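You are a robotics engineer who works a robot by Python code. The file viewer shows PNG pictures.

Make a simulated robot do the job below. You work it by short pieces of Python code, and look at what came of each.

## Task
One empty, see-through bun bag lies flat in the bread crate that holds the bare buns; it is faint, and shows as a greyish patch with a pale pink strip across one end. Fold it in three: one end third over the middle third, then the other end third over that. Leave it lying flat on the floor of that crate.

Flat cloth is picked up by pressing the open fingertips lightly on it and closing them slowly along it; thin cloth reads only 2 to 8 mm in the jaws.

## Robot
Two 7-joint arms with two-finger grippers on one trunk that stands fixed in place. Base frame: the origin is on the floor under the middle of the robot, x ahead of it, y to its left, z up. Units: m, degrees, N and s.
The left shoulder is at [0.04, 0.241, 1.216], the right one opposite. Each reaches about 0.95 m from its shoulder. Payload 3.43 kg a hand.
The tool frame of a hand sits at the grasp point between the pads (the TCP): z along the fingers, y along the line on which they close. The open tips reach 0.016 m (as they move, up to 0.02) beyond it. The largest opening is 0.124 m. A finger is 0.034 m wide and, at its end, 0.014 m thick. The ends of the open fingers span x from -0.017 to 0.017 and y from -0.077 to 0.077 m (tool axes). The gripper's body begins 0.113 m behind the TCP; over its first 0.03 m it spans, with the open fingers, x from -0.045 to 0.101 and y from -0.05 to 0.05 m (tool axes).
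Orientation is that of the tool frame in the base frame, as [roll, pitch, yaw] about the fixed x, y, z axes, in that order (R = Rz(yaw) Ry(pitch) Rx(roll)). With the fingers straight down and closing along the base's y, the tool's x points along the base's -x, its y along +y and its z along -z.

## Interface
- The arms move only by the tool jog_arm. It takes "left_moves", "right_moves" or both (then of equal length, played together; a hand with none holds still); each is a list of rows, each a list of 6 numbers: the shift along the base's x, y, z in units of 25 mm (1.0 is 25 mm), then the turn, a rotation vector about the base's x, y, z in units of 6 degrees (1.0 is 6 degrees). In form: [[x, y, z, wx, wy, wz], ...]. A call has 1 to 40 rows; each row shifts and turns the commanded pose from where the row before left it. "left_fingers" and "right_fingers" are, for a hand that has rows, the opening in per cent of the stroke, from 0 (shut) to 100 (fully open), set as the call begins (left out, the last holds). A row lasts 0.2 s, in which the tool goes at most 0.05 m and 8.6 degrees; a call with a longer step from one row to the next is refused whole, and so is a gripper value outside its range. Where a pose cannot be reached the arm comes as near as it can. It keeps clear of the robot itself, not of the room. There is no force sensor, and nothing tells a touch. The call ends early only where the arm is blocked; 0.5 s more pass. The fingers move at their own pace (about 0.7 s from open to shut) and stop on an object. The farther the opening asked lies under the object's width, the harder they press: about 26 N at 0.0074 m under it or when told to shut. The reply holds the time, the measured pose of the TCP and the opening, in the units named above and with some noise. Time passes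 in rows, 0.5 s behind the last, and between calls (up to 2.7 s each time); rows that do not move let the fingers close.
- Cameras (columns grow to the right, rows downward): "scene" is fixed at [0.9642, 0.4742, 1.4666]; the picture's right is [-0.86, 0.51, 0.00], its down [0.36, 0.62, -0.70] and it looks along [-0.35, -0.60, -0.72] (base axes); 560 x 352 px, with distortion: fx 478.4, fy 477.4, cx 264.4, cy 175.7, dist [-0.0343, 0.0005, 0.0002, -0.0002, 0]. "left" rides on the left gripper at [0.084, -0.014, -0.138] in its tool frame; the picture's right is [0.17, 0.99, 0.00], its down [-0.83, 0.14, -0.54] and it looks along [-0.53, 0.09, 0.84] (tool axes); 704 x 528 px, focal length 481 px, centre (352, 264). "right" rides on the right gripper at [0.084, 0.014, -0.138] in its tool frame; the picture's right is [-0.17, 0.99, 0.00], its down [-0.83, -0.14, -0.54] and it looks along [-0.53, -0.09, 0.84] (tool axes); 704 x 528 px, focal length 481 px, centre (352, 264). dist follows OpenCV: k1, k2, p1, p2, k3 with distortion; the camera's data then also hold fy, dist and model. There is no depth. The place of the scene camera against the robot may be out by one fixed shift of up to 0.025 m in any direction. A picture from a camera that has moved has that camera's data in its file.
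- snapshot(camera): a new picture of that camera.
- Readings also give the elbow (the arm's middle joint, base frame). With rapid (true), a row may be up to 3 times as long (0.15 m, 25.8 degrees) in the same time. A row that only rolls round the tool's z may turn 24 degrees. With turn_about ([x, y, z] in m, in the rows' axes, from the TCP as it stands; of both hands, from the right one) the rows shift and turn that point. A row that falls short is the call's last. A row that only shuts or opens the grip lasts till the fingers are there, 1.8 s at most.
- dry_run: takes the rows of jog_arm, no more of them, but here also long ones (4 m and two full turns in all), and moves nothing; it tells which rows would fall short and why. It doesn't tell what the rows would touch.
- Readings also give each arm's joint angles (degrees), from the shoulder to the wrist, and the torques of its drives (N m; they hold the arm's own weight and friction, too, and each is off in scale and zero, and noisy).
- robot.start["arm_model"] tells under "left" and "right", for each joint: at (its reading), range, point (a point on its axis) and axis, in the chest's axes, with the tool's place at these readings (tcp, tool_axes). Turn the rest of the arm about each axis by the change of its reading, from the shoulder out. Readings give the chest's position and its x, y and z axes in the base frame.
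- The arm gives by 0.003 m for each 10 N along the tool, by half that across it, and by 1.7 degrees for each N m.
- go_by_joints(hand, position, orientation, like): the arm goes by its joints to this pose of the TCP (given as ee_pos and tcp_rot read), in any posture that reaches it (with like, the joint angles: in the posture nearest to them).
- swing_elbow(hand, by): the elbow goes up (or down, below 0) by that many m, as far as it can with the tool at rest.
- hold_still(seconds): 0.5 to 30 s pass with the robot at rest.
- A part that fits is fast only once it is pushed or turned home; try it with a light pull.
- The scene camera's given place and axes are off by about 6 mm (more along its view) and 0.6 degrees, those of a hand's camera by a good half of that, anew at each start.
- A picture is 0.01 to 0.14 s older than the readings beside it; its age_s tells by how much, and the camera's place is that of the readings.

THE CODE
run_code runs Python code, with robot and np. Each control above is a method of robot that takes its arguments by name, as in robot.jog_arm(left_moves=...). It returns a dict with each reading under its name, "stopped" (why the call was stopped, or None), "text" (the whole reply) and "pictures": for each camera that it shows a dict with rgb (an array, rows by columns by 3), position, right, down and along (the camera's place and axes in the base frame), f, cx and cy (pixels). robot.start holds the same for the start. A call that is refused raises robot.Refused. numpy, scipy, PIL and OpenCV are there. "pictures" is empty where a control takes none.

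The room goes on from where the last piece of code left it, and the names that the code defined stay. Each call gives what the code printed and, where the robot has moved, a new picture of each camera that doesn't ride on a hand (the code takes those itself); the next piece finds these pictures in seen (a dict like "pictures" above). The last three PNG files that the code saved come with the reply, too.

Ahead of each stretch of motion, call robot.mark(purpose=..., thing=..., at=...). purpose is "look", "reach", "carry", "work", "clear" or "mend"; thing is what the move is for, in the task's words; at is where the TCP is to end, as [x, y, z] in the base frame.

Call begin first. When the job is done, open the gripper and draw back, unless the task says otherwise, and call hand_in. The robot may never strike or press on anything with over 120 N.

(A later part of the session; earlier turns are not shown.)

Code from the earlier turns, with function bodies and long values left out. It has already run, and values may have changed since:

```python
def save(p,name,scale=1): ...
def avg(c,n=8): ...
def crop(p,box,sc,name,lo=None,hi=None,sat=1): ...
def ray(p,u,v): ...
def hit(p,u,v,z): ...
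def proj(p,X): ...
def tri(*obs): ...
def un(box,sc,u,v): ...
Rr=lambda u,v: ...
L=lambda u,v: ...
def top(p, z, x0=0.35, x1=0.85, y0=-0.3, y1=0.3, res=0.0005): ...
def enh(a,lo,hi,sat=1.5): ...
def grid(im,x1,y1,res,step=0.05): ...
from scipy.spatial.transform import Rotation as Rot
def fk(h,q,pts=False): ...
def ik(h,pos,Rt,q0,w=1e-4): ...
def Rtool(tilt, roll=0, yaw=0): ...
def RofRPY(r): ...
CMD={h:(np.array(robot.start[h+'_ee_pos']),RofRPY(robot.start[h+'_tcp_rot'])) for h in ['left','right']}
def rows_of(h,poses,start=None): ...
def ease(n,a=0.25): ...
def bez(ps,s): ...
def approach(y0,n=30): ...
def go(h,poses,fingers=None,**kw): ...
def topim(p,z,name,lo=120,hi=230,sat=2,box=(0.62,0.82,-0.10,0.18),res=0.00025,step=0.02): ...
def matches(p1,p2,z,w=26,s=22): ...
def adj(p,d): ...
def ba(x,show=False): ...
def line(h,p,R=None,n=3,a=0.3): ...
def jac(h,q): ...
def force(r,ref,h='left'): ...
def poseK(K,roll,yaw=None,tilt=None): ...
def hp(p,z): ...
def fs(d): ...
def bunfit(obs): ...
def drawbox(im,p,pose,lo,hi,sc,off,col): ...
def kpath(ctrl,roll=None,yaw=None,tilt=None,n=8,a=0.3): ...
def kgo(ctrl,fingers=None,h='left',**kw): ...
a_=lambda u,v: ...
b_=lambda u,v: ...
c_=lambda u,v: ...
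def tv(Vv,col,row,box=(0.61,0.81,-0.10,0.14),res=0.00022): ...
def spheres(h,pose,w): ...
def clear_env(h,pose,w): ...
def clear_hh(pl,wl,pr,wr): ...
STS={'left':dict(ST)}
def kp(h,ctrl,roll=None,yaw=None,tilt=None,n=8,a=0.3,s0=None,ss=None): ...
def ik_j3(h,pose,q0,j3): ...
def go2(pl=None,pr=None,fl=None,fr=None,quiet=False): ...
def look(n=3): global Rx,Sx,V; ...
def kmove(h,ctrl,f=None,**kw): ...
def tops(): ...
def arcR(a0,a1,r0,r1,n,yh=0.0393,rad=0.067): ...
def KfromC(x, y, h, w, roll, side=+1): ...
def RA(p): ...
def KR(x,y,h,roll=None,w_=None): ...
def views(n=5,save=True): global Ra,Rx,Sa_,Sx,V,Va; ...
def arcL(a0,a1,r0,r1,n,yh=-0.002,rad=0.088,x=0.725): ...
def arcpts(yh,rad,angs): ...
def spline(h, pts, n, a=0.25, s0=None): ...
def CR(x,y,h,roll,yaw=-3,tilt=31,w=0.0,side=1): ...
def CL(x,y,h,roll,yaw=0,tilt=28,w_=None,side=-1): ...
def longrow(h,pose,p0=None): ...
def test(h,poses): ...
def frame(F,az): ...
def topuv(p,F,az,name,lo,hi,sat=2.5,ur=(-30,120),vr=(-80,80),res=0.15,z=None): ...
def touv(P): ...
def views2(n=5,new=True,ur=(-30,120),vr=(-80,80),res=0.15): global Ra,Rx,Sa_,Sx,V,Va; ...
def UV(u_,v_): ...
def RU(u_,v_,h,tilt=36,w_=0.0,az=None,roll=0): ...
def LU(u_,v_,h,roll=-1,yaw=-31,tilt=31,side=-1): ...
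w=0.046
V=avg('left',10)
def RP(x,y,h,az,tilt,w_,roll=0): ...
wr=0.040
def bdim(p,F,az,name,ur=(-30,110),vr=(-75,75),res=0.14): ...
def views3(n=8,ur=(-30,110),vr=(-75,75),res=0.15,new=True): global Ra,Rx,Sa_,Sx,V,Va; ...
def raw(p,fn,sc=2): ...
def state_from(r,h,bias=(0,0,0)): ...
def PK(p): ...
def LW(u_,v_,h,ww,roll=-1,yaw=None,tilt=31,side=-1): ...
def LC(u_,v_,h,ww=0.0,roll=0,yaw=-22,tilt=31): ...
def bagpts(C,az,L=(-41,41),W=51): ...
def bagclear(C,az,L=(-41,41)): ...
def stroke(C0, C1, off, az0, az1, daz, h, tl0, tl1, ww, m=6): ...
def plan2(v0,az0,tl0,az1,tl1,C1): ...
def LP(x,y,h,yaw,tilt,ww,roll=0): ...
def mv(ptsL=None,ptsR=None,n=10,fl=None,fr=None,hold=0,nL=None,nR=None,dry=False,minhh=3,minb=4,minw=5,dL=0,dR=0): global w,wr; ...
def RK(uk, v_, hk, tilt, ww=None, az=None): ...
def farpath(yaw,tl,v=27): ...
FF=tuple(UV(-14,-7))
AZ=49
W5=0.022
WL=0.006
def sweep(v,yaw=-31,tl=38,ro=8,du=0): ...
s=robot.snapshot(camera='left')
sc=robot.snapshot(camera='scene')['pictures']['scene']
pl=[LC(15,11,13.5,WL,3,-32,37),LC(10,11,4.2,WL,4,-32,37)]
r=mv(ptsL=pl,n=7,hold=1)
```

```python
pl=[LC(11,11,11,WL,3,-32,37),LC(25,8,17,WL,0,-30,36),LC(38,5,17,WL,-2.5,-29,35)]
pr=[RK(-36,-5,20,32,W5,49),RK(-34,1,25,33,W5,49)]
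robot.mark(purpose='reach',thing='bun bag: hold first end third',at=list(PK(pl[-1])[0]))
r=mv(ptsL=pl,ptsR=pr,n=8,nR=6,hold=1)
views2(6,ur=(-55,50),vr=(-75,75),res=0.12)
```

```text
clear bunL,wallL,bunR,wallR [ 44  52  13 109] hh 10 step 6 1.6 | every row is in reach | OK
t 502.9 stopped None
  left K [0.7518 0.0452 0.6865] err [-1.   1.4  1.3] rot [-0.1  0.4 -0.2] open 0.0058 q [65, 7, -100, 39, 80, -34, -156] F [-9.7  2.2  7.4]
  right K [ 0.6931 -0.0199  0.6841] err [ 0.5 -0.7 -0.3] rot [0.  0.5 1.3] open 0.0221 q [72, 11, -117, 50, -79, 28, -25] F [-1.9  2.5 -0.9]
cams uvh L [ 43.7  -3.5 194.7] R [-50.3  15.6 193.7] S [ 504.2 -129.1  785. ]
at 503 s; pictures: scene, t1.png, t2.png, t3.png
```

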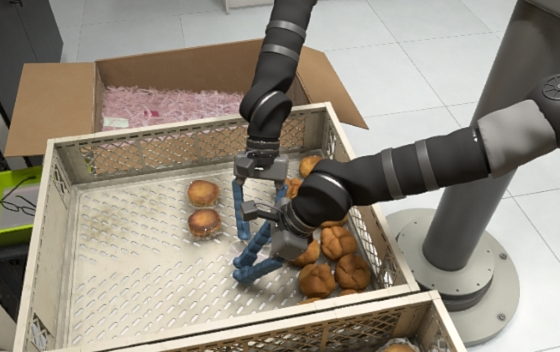

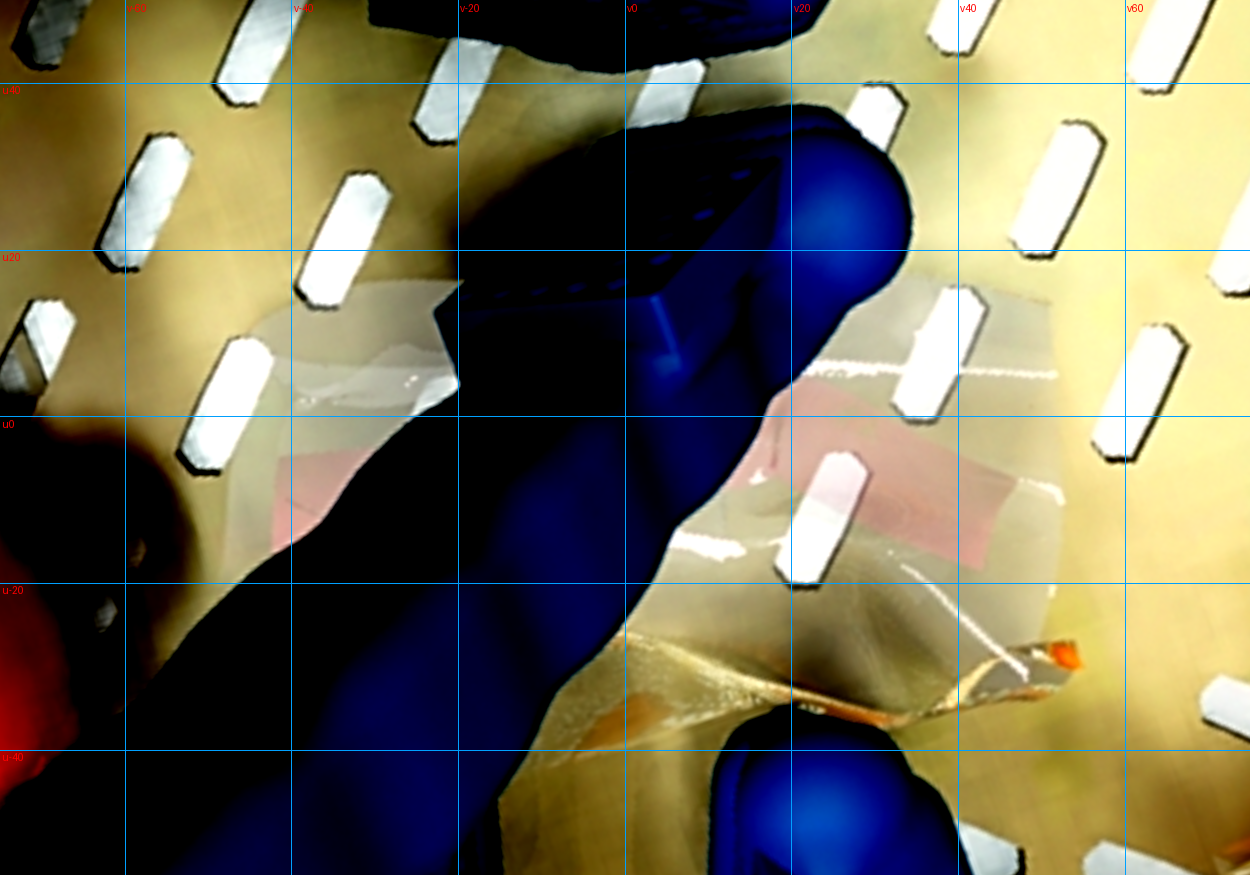

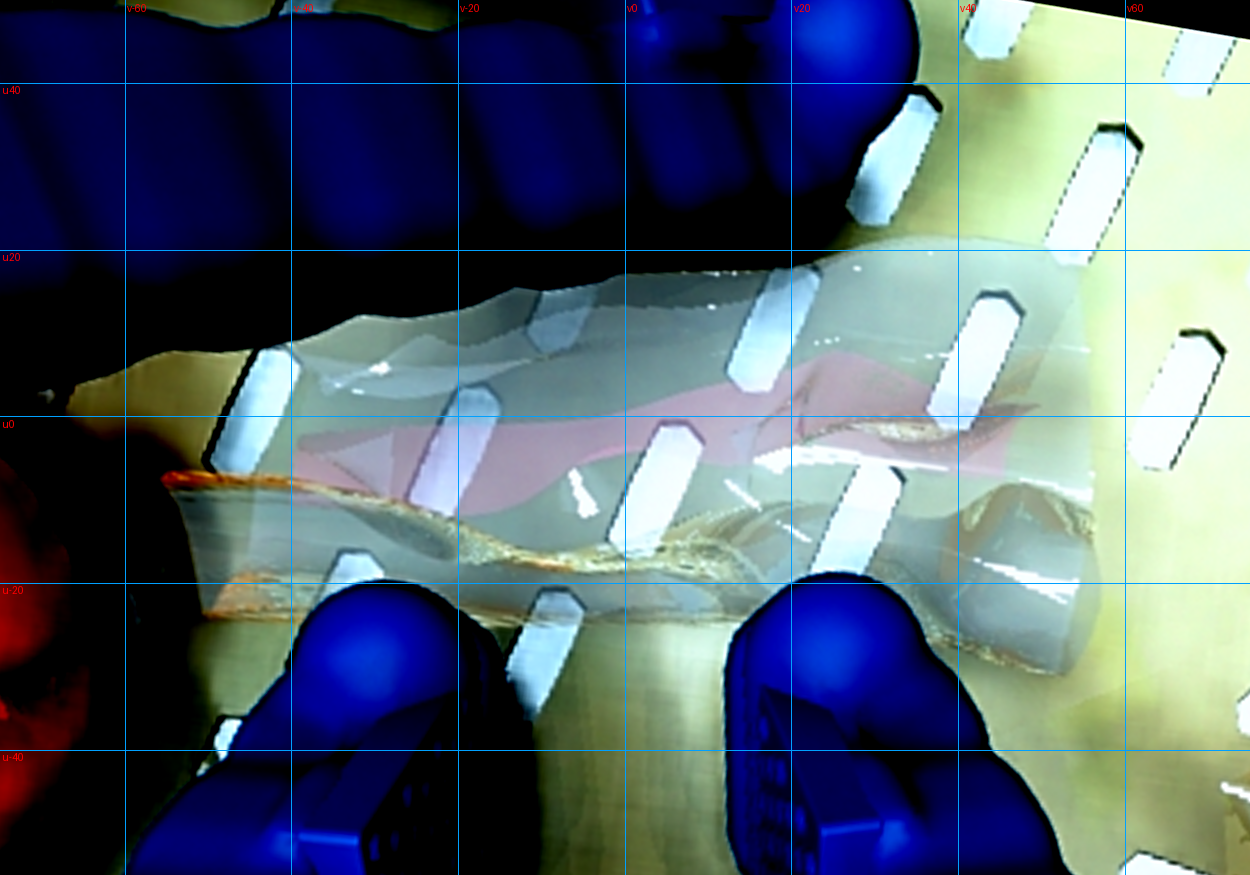

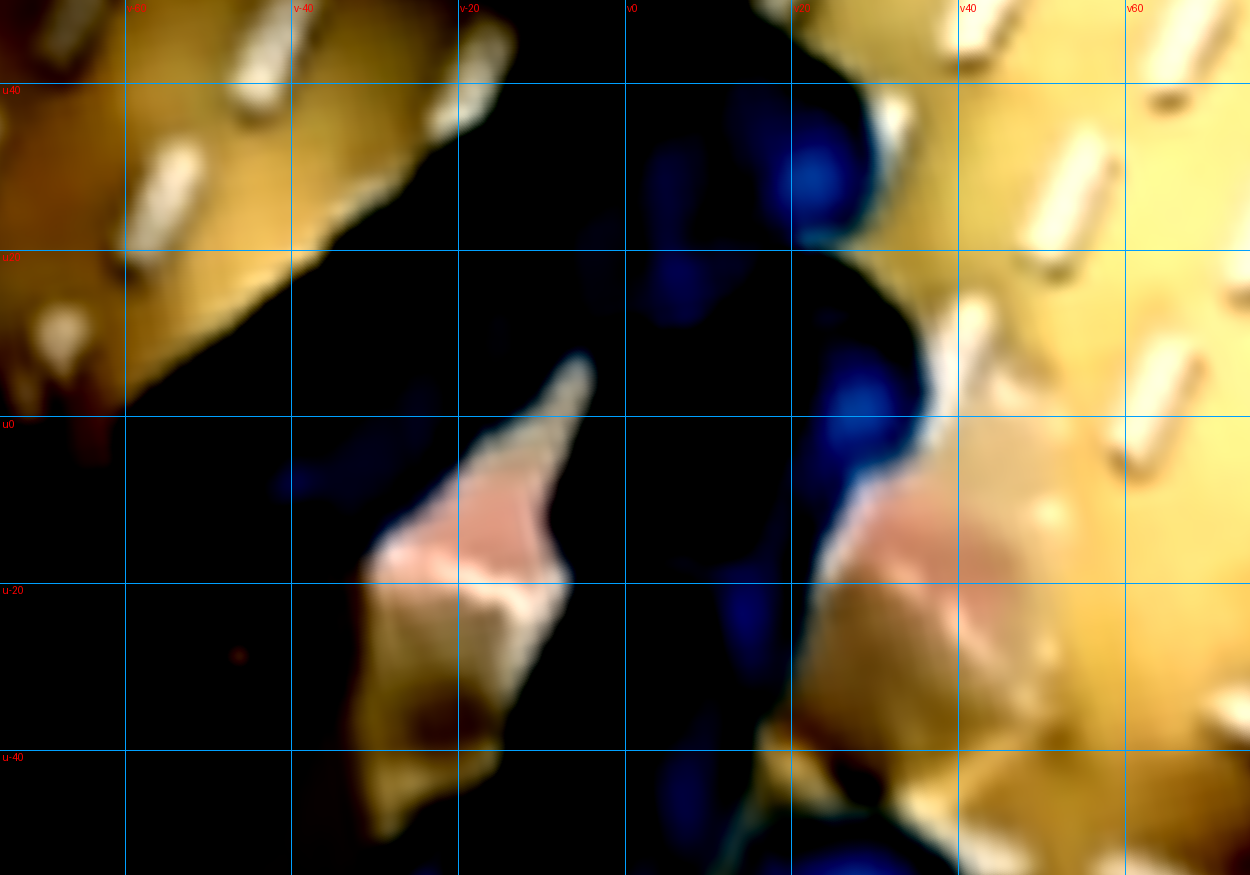

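```python
WL=0.056
pl=[LW(11,3,14,WL,-2.5,-28,35),LW(10.5,3,3.5,WL,-2.5,-28,35)]
pr=[RK(-36,2,35,33,W5,49),RK(-30,2,41,33,W5,49)]
robot.mark(purpose='reach',thing='bun bag: second end third, top edge',at=list(PK(pr[-1])[0]))
r=mv(ptsL=pl,ptsR=pr,n=7,nR=6,fl=WL*1000/1.24)
pr=[RK(-24,2,41,33,W5,49),RK(-16.5,2,40,33,W5,49),RK(-10,2,36.5,34,W5,49)]
mv(ptsR=pr,n=8,dry=True)
views2(6,ur=(-55,50),vr=(-75,75),res=0.12)
```

```text
clear bunL,wallL,bunR,wallR [ 41  55  20 115] hh 11 step 5 0.4 | every row is in reach | OK
t 504.6 stopped None
  left K [0.7486 0.057  0.6782] err [-1.3  1.3  2.6] rot [-0.1  0.5 -0. ] open 0.0553 q [65, 8, -101, 40, 78, -33, -154] F [-10.2   2.2  11.1]
  right K [ 0.6955 -0.0158  0.7015] err [-0.5  1.   1.1] rot [0.  0.5 1.2] open 0.0221 q [74, 11, -118, 52, -80, 28, -23] F [-3.2  2.   0.5]
clear bunL,wallL,bunR,wallR [ 41  55  31 120] hh -7 step 4 0.5 | every row is in reach | NOT MOVED
cams uvh L [ 49.7 -14.7 186.7] R [-47.3  14.3 209.1] S [ 504.2 -129.1  785. ]
at 505 s; pictures: scene, t1.png, t2.png, t3.png
```

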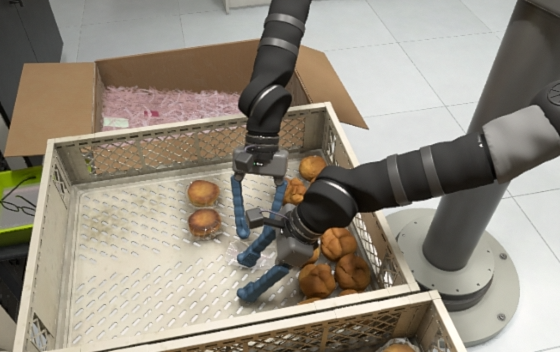

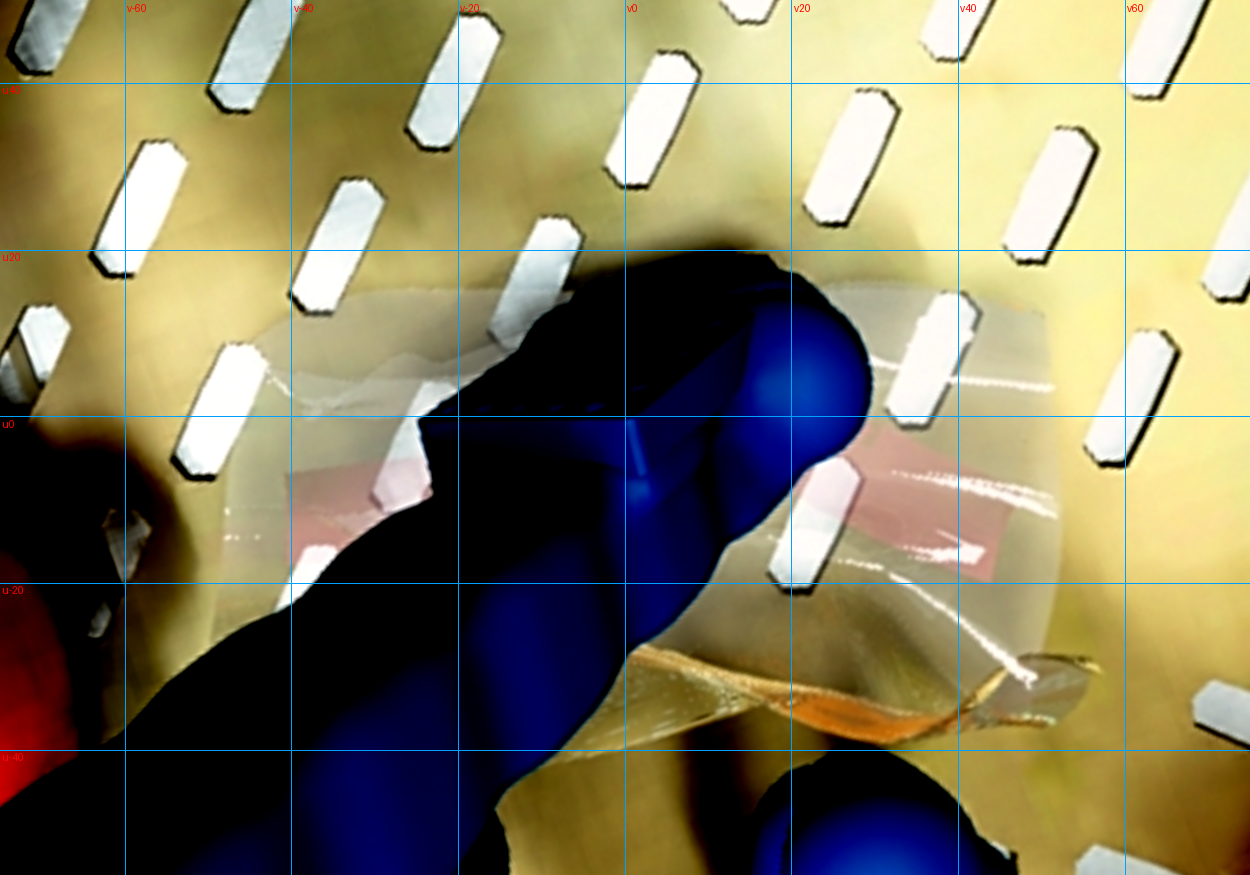

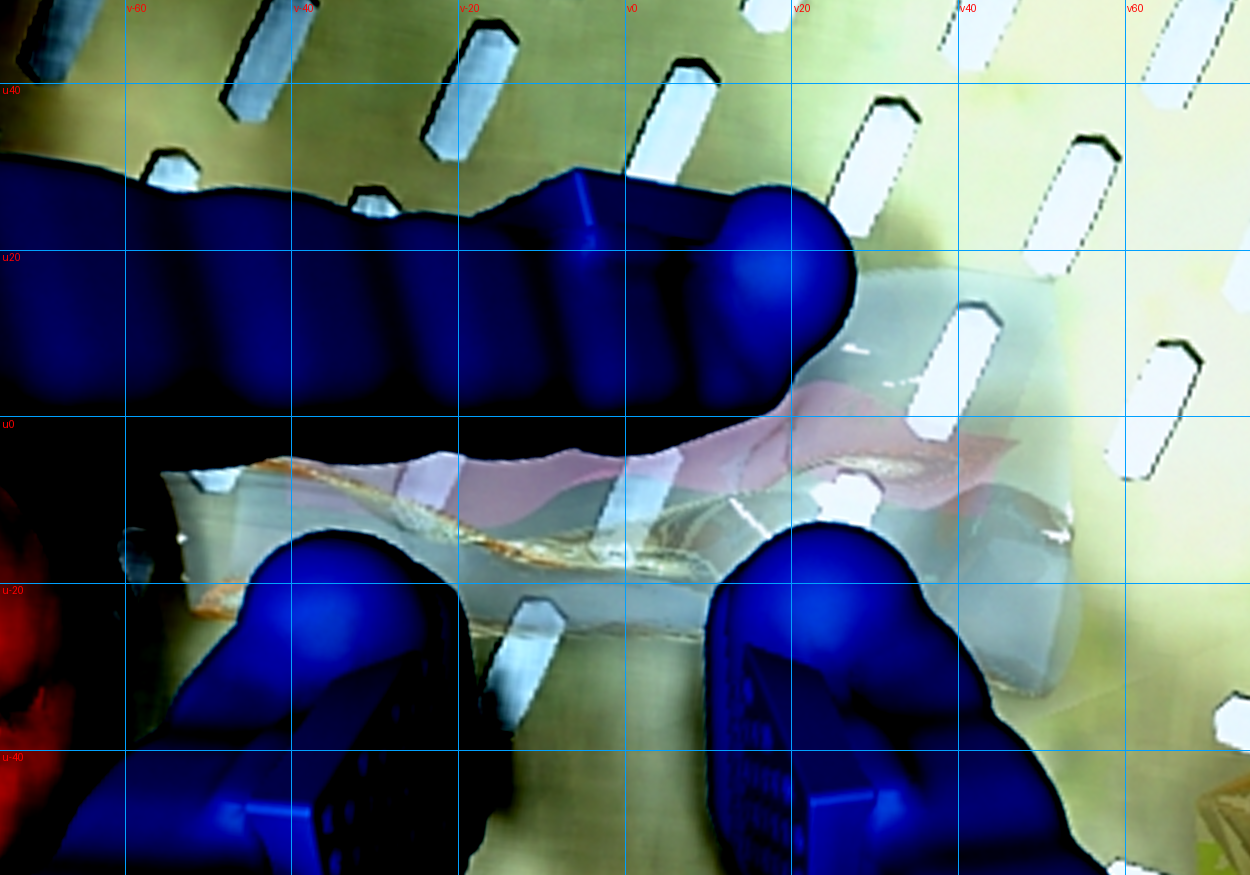

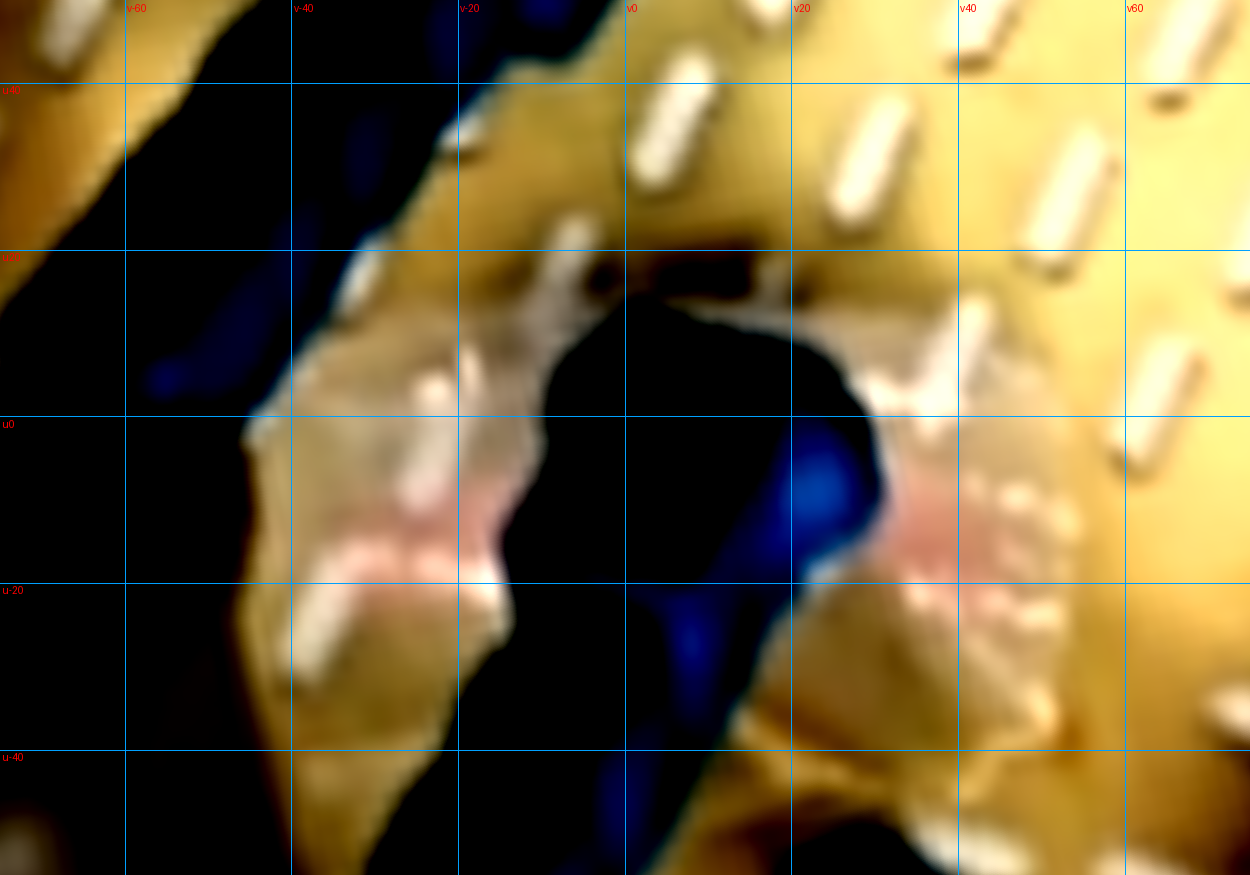

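```python
pr=[RK(-24.5,3,41,33,W5,49),RK(-20.5,3,39.2,33,W5,49)]
robot.mark(purpose='work',thing='bun bag: second end third',at=list(PK(RK(-8,3,30.5,34,W5,49))[0]))
r=mv(ptsR=pr,n=5,minhh=2)
if r is not None:
    pl=[LW(11.5,3,11,WL,-2.5,-28,35),LW(24,3,19,WL,-2.5,-28,35),LW(36,3,24,WL,-2.5,-28,35)]
    pr=[RK(-17.5,3,37,33,W5,49),RK(-12.5,3,34,33,W5,49),RK(-8,3,30,34,W5,49)]
    r=mv(ptsL=pl,ptsR=pr,nL=6,nR=6,dR=2,minhh=2,hold=1)
views2(6,ur=(-55,50),vr=(-75,75),res=0.12)
```

```text
clear bunL,wallL,bunR,wallR [ 41  55  32 121] hh 3 step 3 0.0 | every row is in reach | OK
t 506.3 stopped None
  left K [0.7488 0.0566 0.6783] err [-1.2  0.9  2.7] rot [-0.1  0.2  0. ] open 0.0553 q [65, 8, -101, 41, 78, -33, -153] F [-9.3  1.8 10.3]
  right K [ 0.7015 -0.0106  0.6996] err [-1.6 -0.2  1. ] rot [-0.2  0.1  1.3] open 0.0221 q [73, 9, -117, 48, -79, 29, -26] F [-1.8  3.1 -1.5]
clear bunL,wallL,bunR,wallR [ 43  41  31 124] hh 3 step 8 0.6 | every row is in reach | OK
t 508.3 stopped None
  left K [0.7654 0.0754 0.6974] err [-1.3  0.3  1.3] rot [ 0.2  0.2 -0. ] open 0.0558 q [66, 9, -98, 39, 82, -35, -160] F [-7.   0.7  3.4]
  right K [ 0.7102 -0.0016  0.6886] err [-1.1 -0.8 -0.6] rot [-0.   0.4  1.3] open 0.0221 q [70, 6, -113, 42, -76, 31, -33] F [-1.6  1.9 -0.8]
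cams uvh L [ 74.9 -14.  205.9] R [-28.8  15.1 199.1] S [ 504.2 -129.1  785. ]
at 508 s; pictures: scene, t1.png, t2.png, t3.png
```

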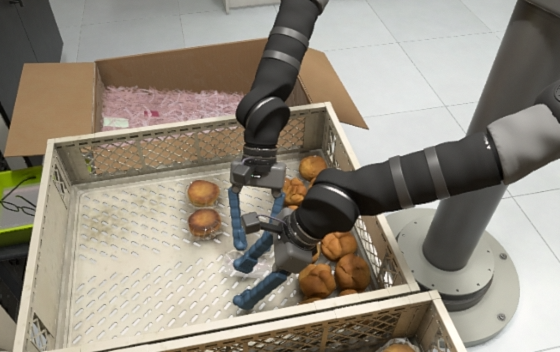

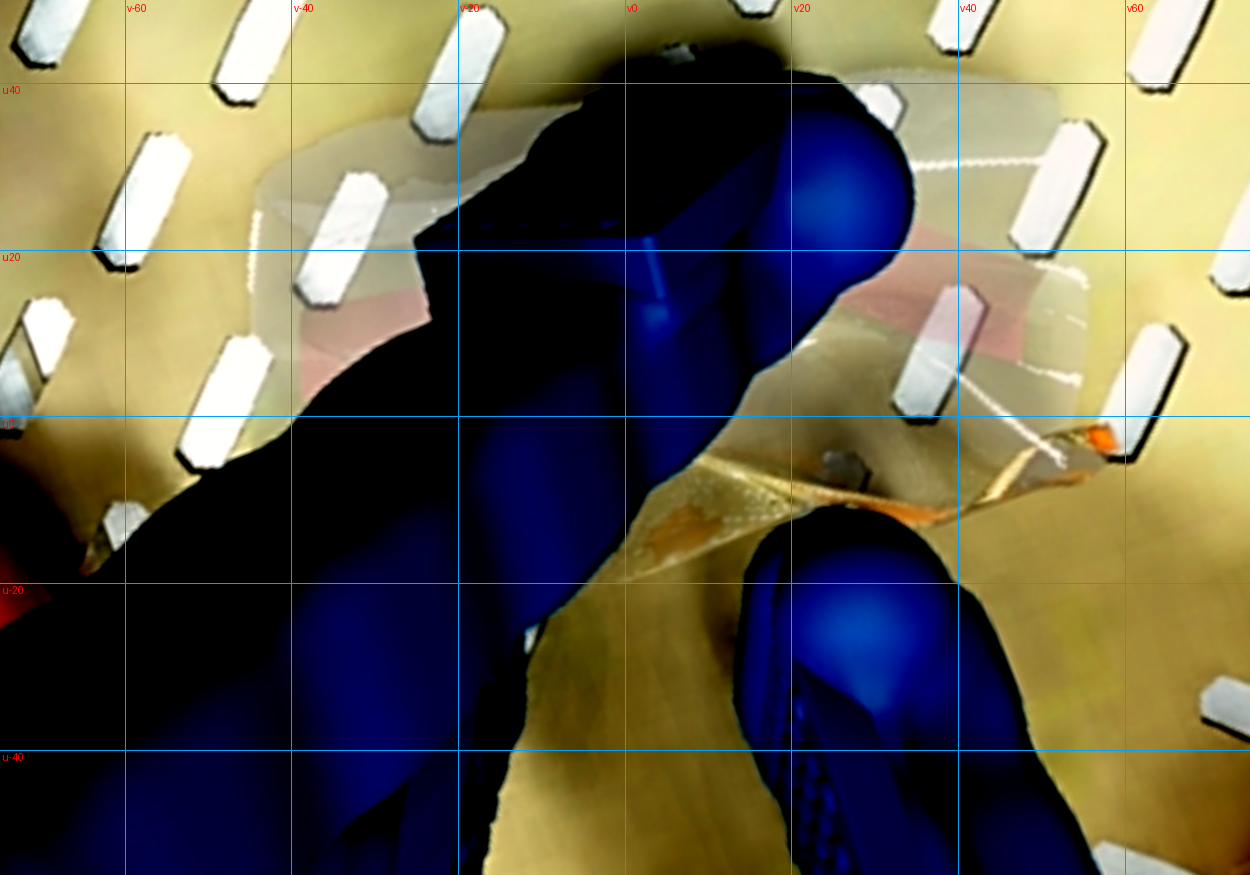

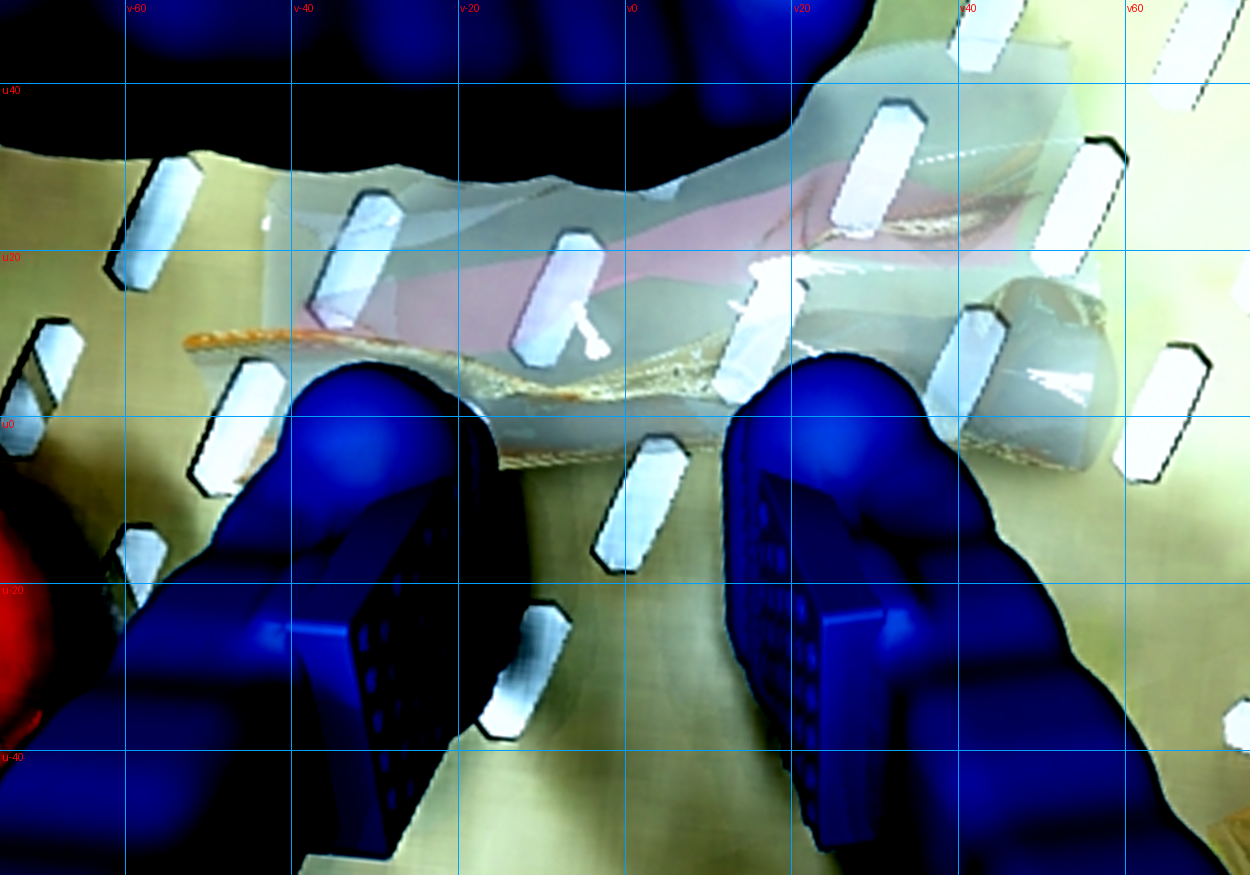

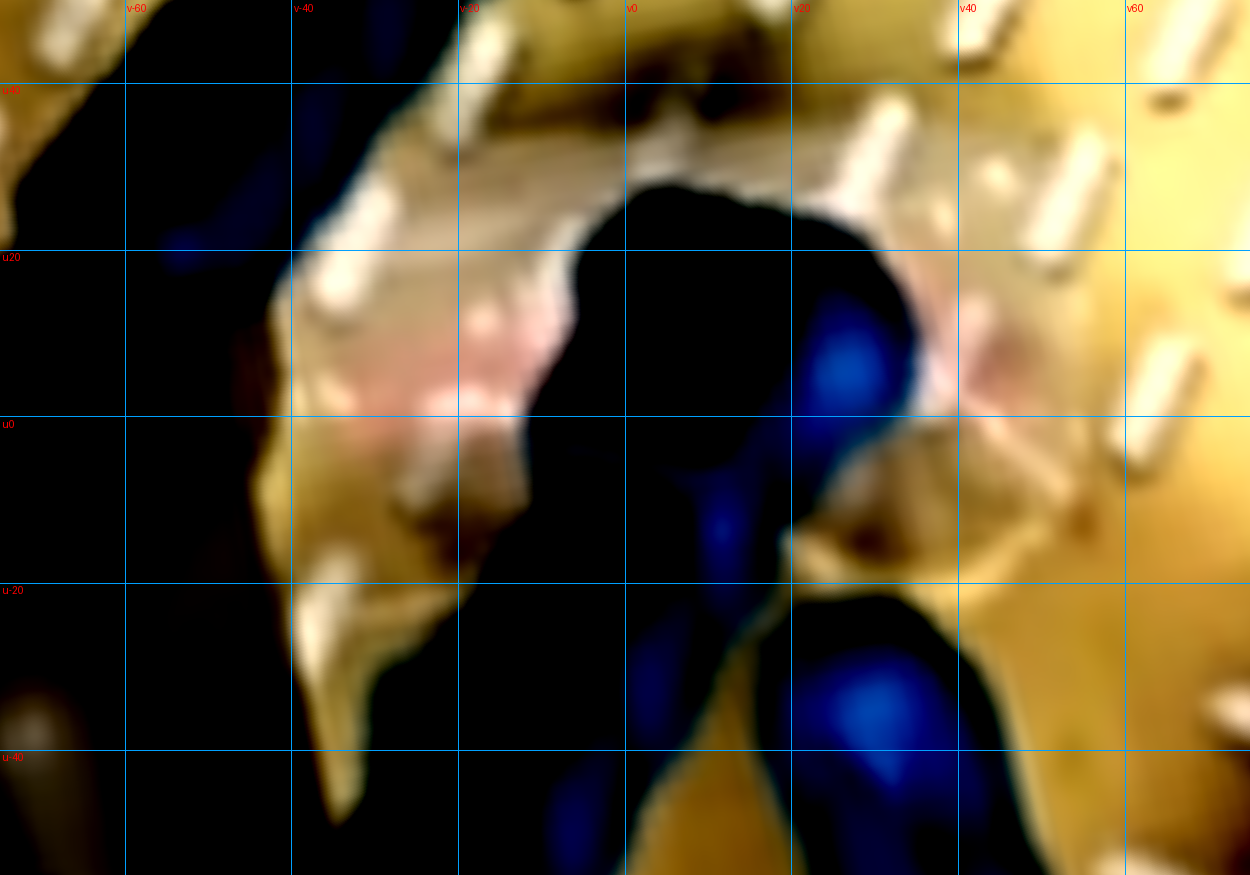

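```python
print(AZ,FF,w,wr,touv(STS['left']['K']),touv(STS['right']['K']))
if AZ==49:
    FF=tuple(UV(17,4)); AZ=53
views2(6,ur=(-50,45),vr=(-75,75),res=0.12)
W6=0.055
for lv in (-3,0,3):
  for lu in (14,17):
    L=PK(LW(lu,lv,3.5,WL,-2.5,-28,35))
    print(lu,lv,[clear_hh(L,WL,PK(p),W6) for p in [RK(-25,0,31,34,W6,52),RK(-16,0,27,35,W6,52),RK(-8,0,23,36,W6,52),RK(-3,0,19,36,W6,52),RU(-17,0,4,36,W6,52)]])
```

```text
49 (np.float64(0.7242012017184065), np.float64(0.01851278497528935)) 0.056 0.022 [70.6 -5.  27.5] [-22.9   3.   20.7]
cams uvh L [ 59.  -13.9 205.9] R [-46.4   7.9 199.1] S [495.3 -98.8 785. ]
14 -3 [15, 9, 5, 5, 7]
17 -3 [17, 11, 7, 6, 9]
14 0 [15, 10, 7, 7, 9]
17 0 [18, 13, 8, 8, 10]
14 3 [16, 12, 9, 9, 9]
17 3 [19, 14, 10, 10, 11]
at 508 s; pictures: t1.png, t2.png, t3.png
```

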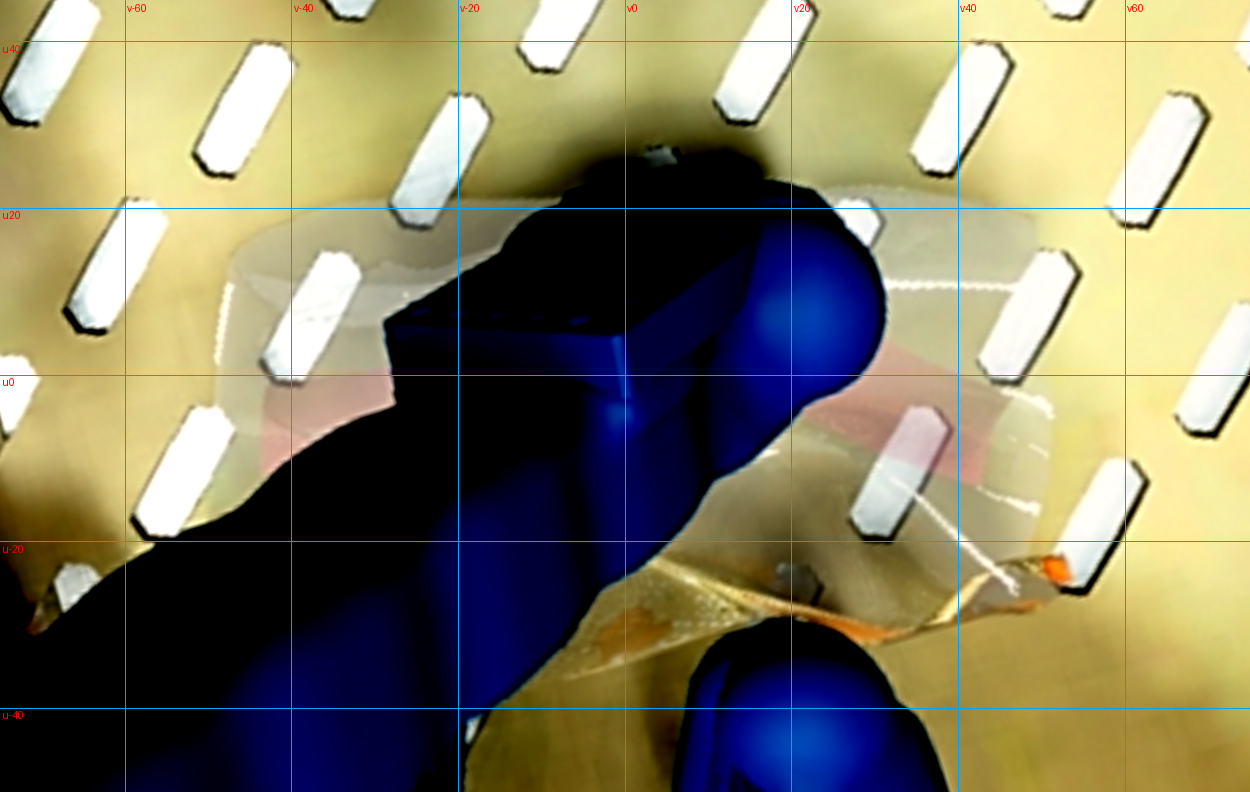

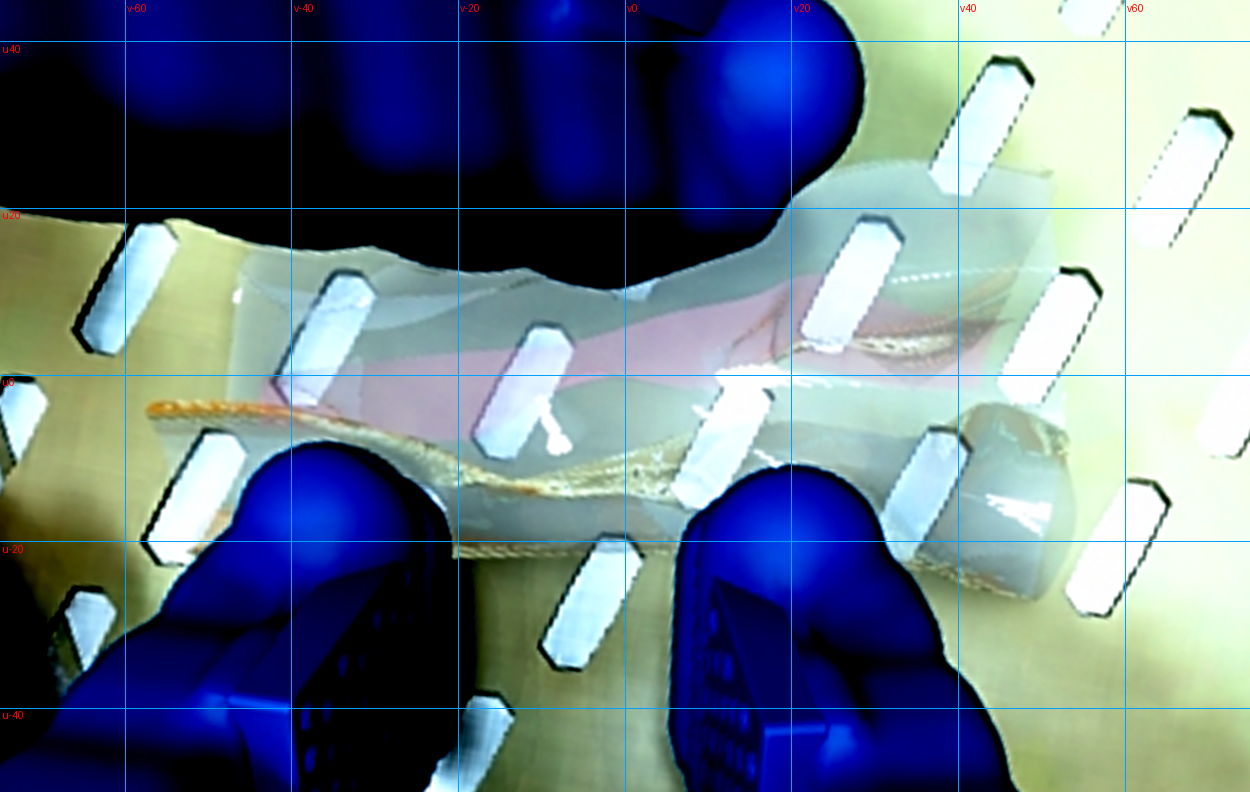

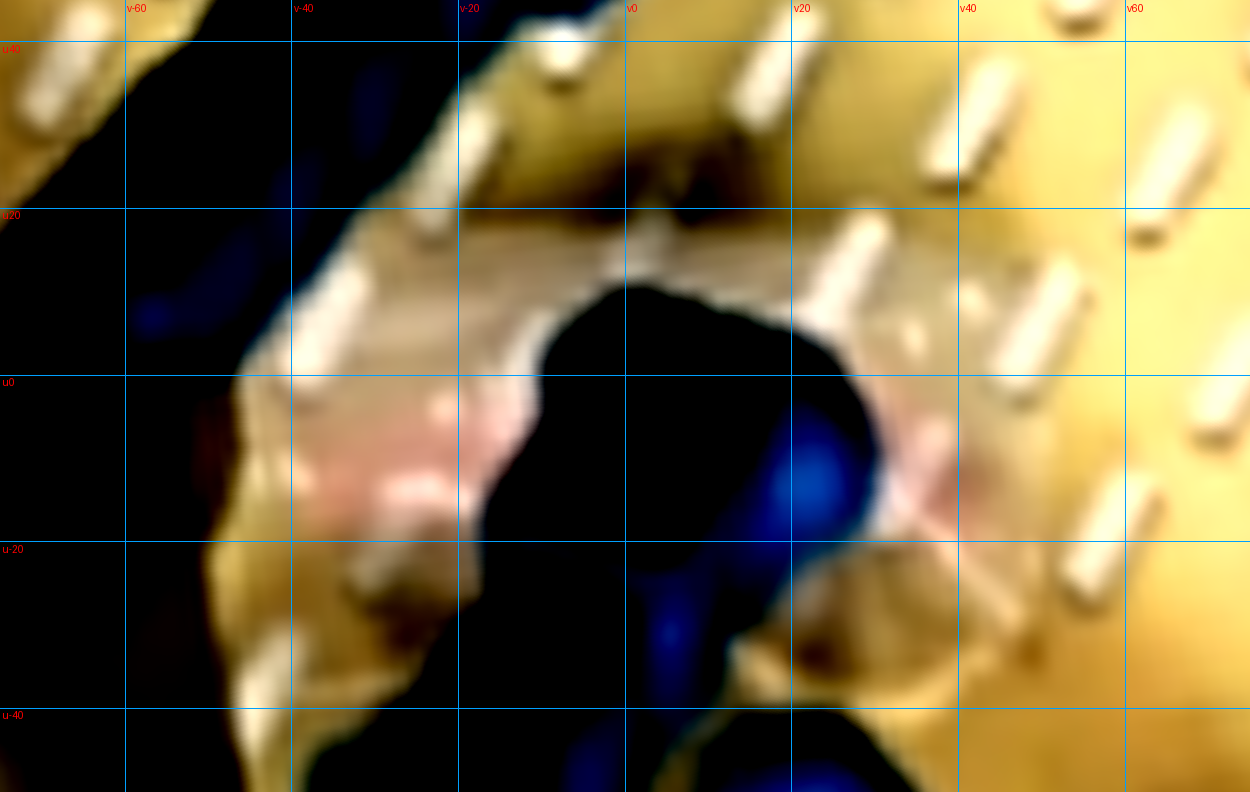

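```python
pl=[LW(15.5,2,14,WL,-2.5,-28,35),LW(15,2,3.5,WL,-2.5,-28,35)]
pr=[RK(-36,1,31,34,W5,51)]
robot.mark(purpose='reach',thing='bun bag: hold first end third',at=list(PK(pl[-1])[0]))
r=mv(ptsL=pl,ptsR=pr,n=6,nR=4)
if r is not None:
    pr=[RK(-35,4,31,34,W6,52),RK(-25,4,31,34,W6,52),RK(-16,4,27,35,W6,52)]
    robot.mark(purpose='work',thing='bun bag: second end third',at=list(PK(pr[-1])[0]))
    r=mv(ptsR=pr,n=8,dR=1,fr=W6*1000/1.24)
views2(6,ur=(-50,45),vr=(-75,75),res=0.12)
```

```text
clear bunL,wallL,bunR,wallR [ 52  42  32 125] hh 23 step 5 0.7 | every row is in reach | OK
t 509.6 stopped None
  left K [0.7644 0.0736 0.679 ] err [-1.2  2.7  3.4] rot [0.1 0.1 0.1] open 0.0558 q [64, 6, -97, 33, 84, -33, -166] F [-8.   1.1  7.9]
  right K [ 0.7091 -0.0134  0.6919] err [ 0.6 -0.8  1.7] rot [-0.1  0.3  1. ] open 0.0221 q [70, 9, -112, 44, -76, 31, -36] F [ 0.2  3.4 -3.2]
clear bunL,wallL,bunR,wallR [ 52  45  22 130] hh 10 step 5 0.6 | every row is in reach | OK
t 512.5 stopped None
  left K [0.7643 0.0737 0.6789] err [-1.3  2.8  3.3] rot [0.  0.2 0. ] open 0.0558 q [64, 6, -96, 33, 85, -33, -166] F [-6.9  1.   6.9]
  right K [0.7232 0.0018 0.6874] err [0.2 0.1 0.2] rot [0.  0.2 1.1] open 0.0552 q [67, 4, -106, 32, -72, 36, -49] F [ 1.4  2.7 -2.7]
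cams uvh L [ 55.9 -12.2 186.6] R [-39.1  17.3 197.1] S [495.3 -98.8 785. ]
at 513 s; pictures: scene, t1.png, t2.png, t3.png
```

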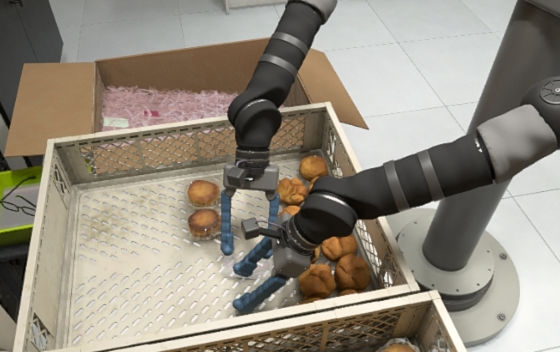

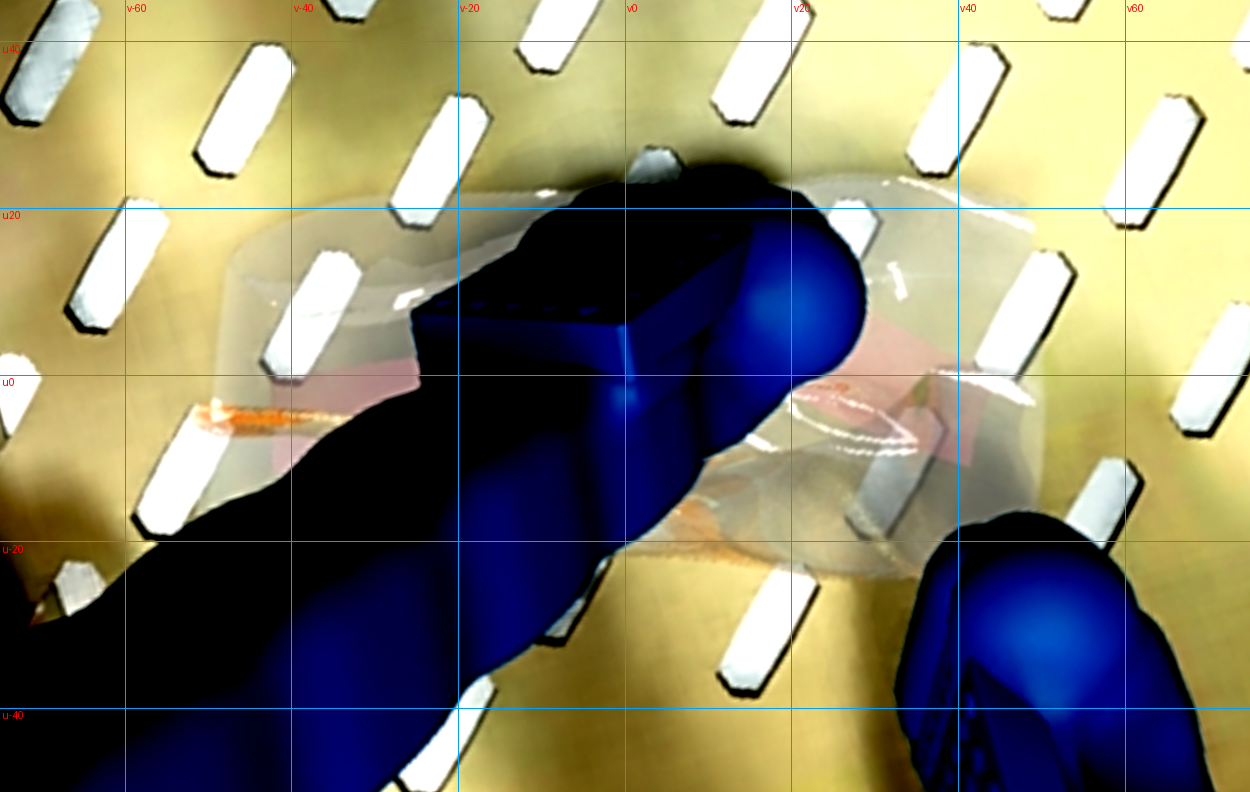

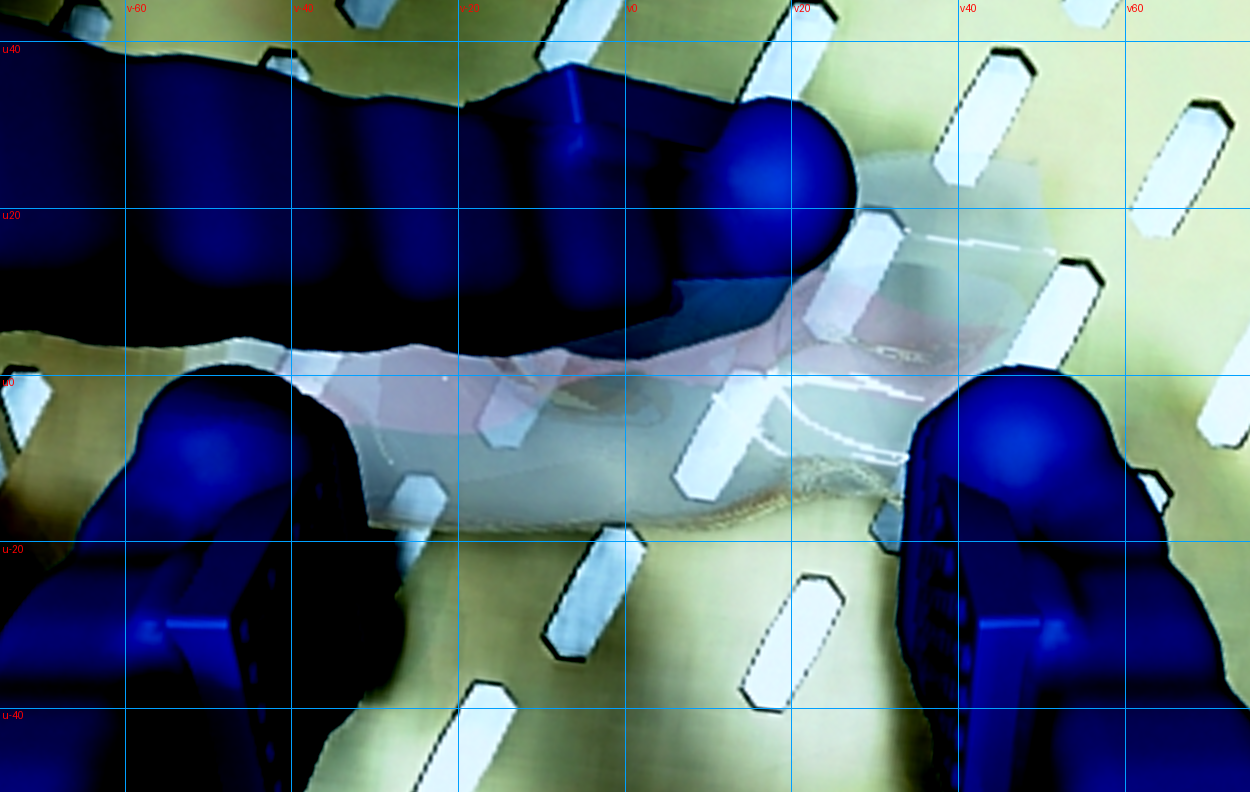

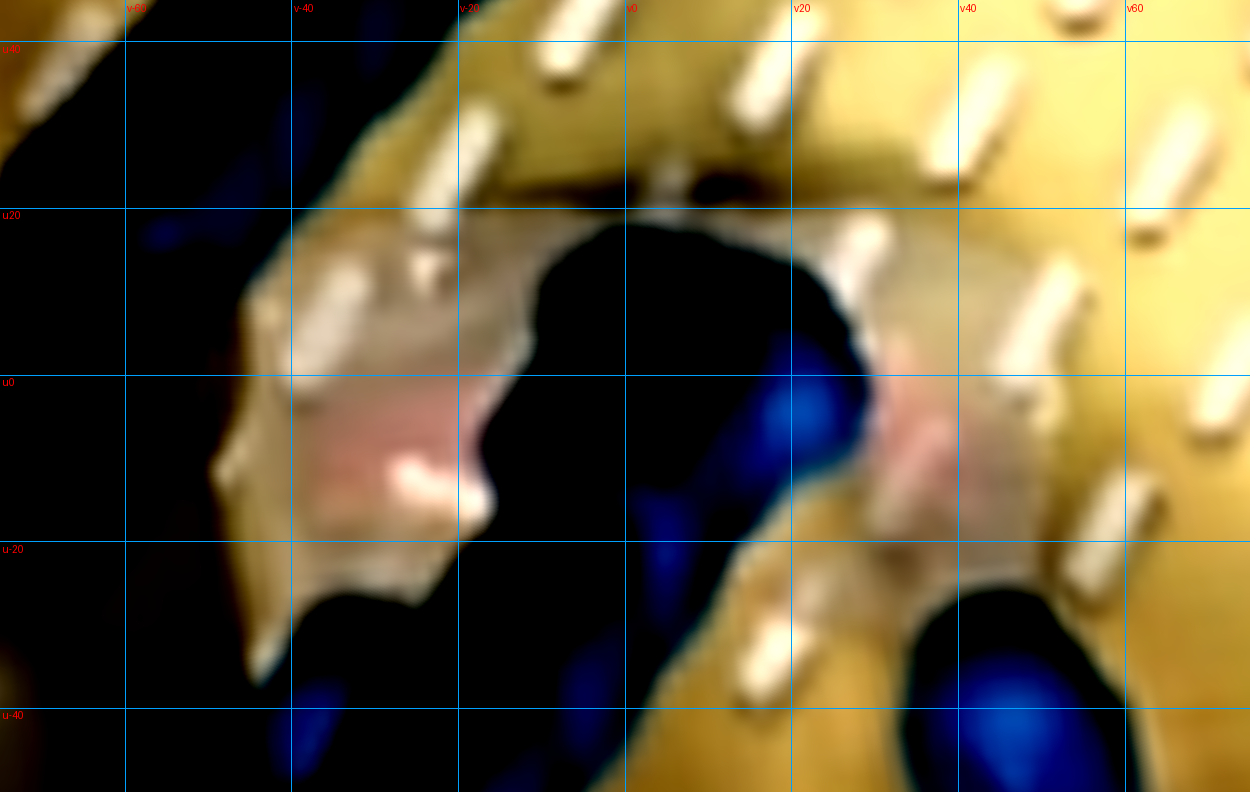

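```python
pr=[RK(-10.5,4,24,35,W6,52),RK(-6,4,19.5,35,W6,52),RU(-19.5,4,4,35,W6,52)]
robot.mark(purpose='work',thing='bun bag: second end third',at=list(PK(pr[-1])[0]))
r=mv(ptsR=pr,n=8,hold=1)
views2(6,ur=(-50,45),vr=(-75,75),res=0.12)
```

```text
clear bunL,wallL,bunR,wallR [ 52  45  23 135] hh 6 step 3 0.0 | every row is in reach | OK
t 514.4 stopped None
  left K [0.7642 0.0737 0.6789] err [-1.4  2.8  3.3] rot [0.  0.2 0. ] open 0.0558 q [64, 6, -96, 33, 85, -33, -166] F [-8.4  1.1  8.8]
  right K [0.7282 0.01   0.6773] err [-1.6 -0.7  2.8] rot [0.  0.2 1. ] open 0.0549 q [63, -5, -101, 13, -68, 42, -64] F [0.5 1.6 1.7]
cams uvh L [ 55.9 -12.4 186.6] R [-29.1  16.7 185.2] S [495.3 -98.8 785. ]
at 514 s; pictures: scene, t1.png, t2.png, t3.png
```

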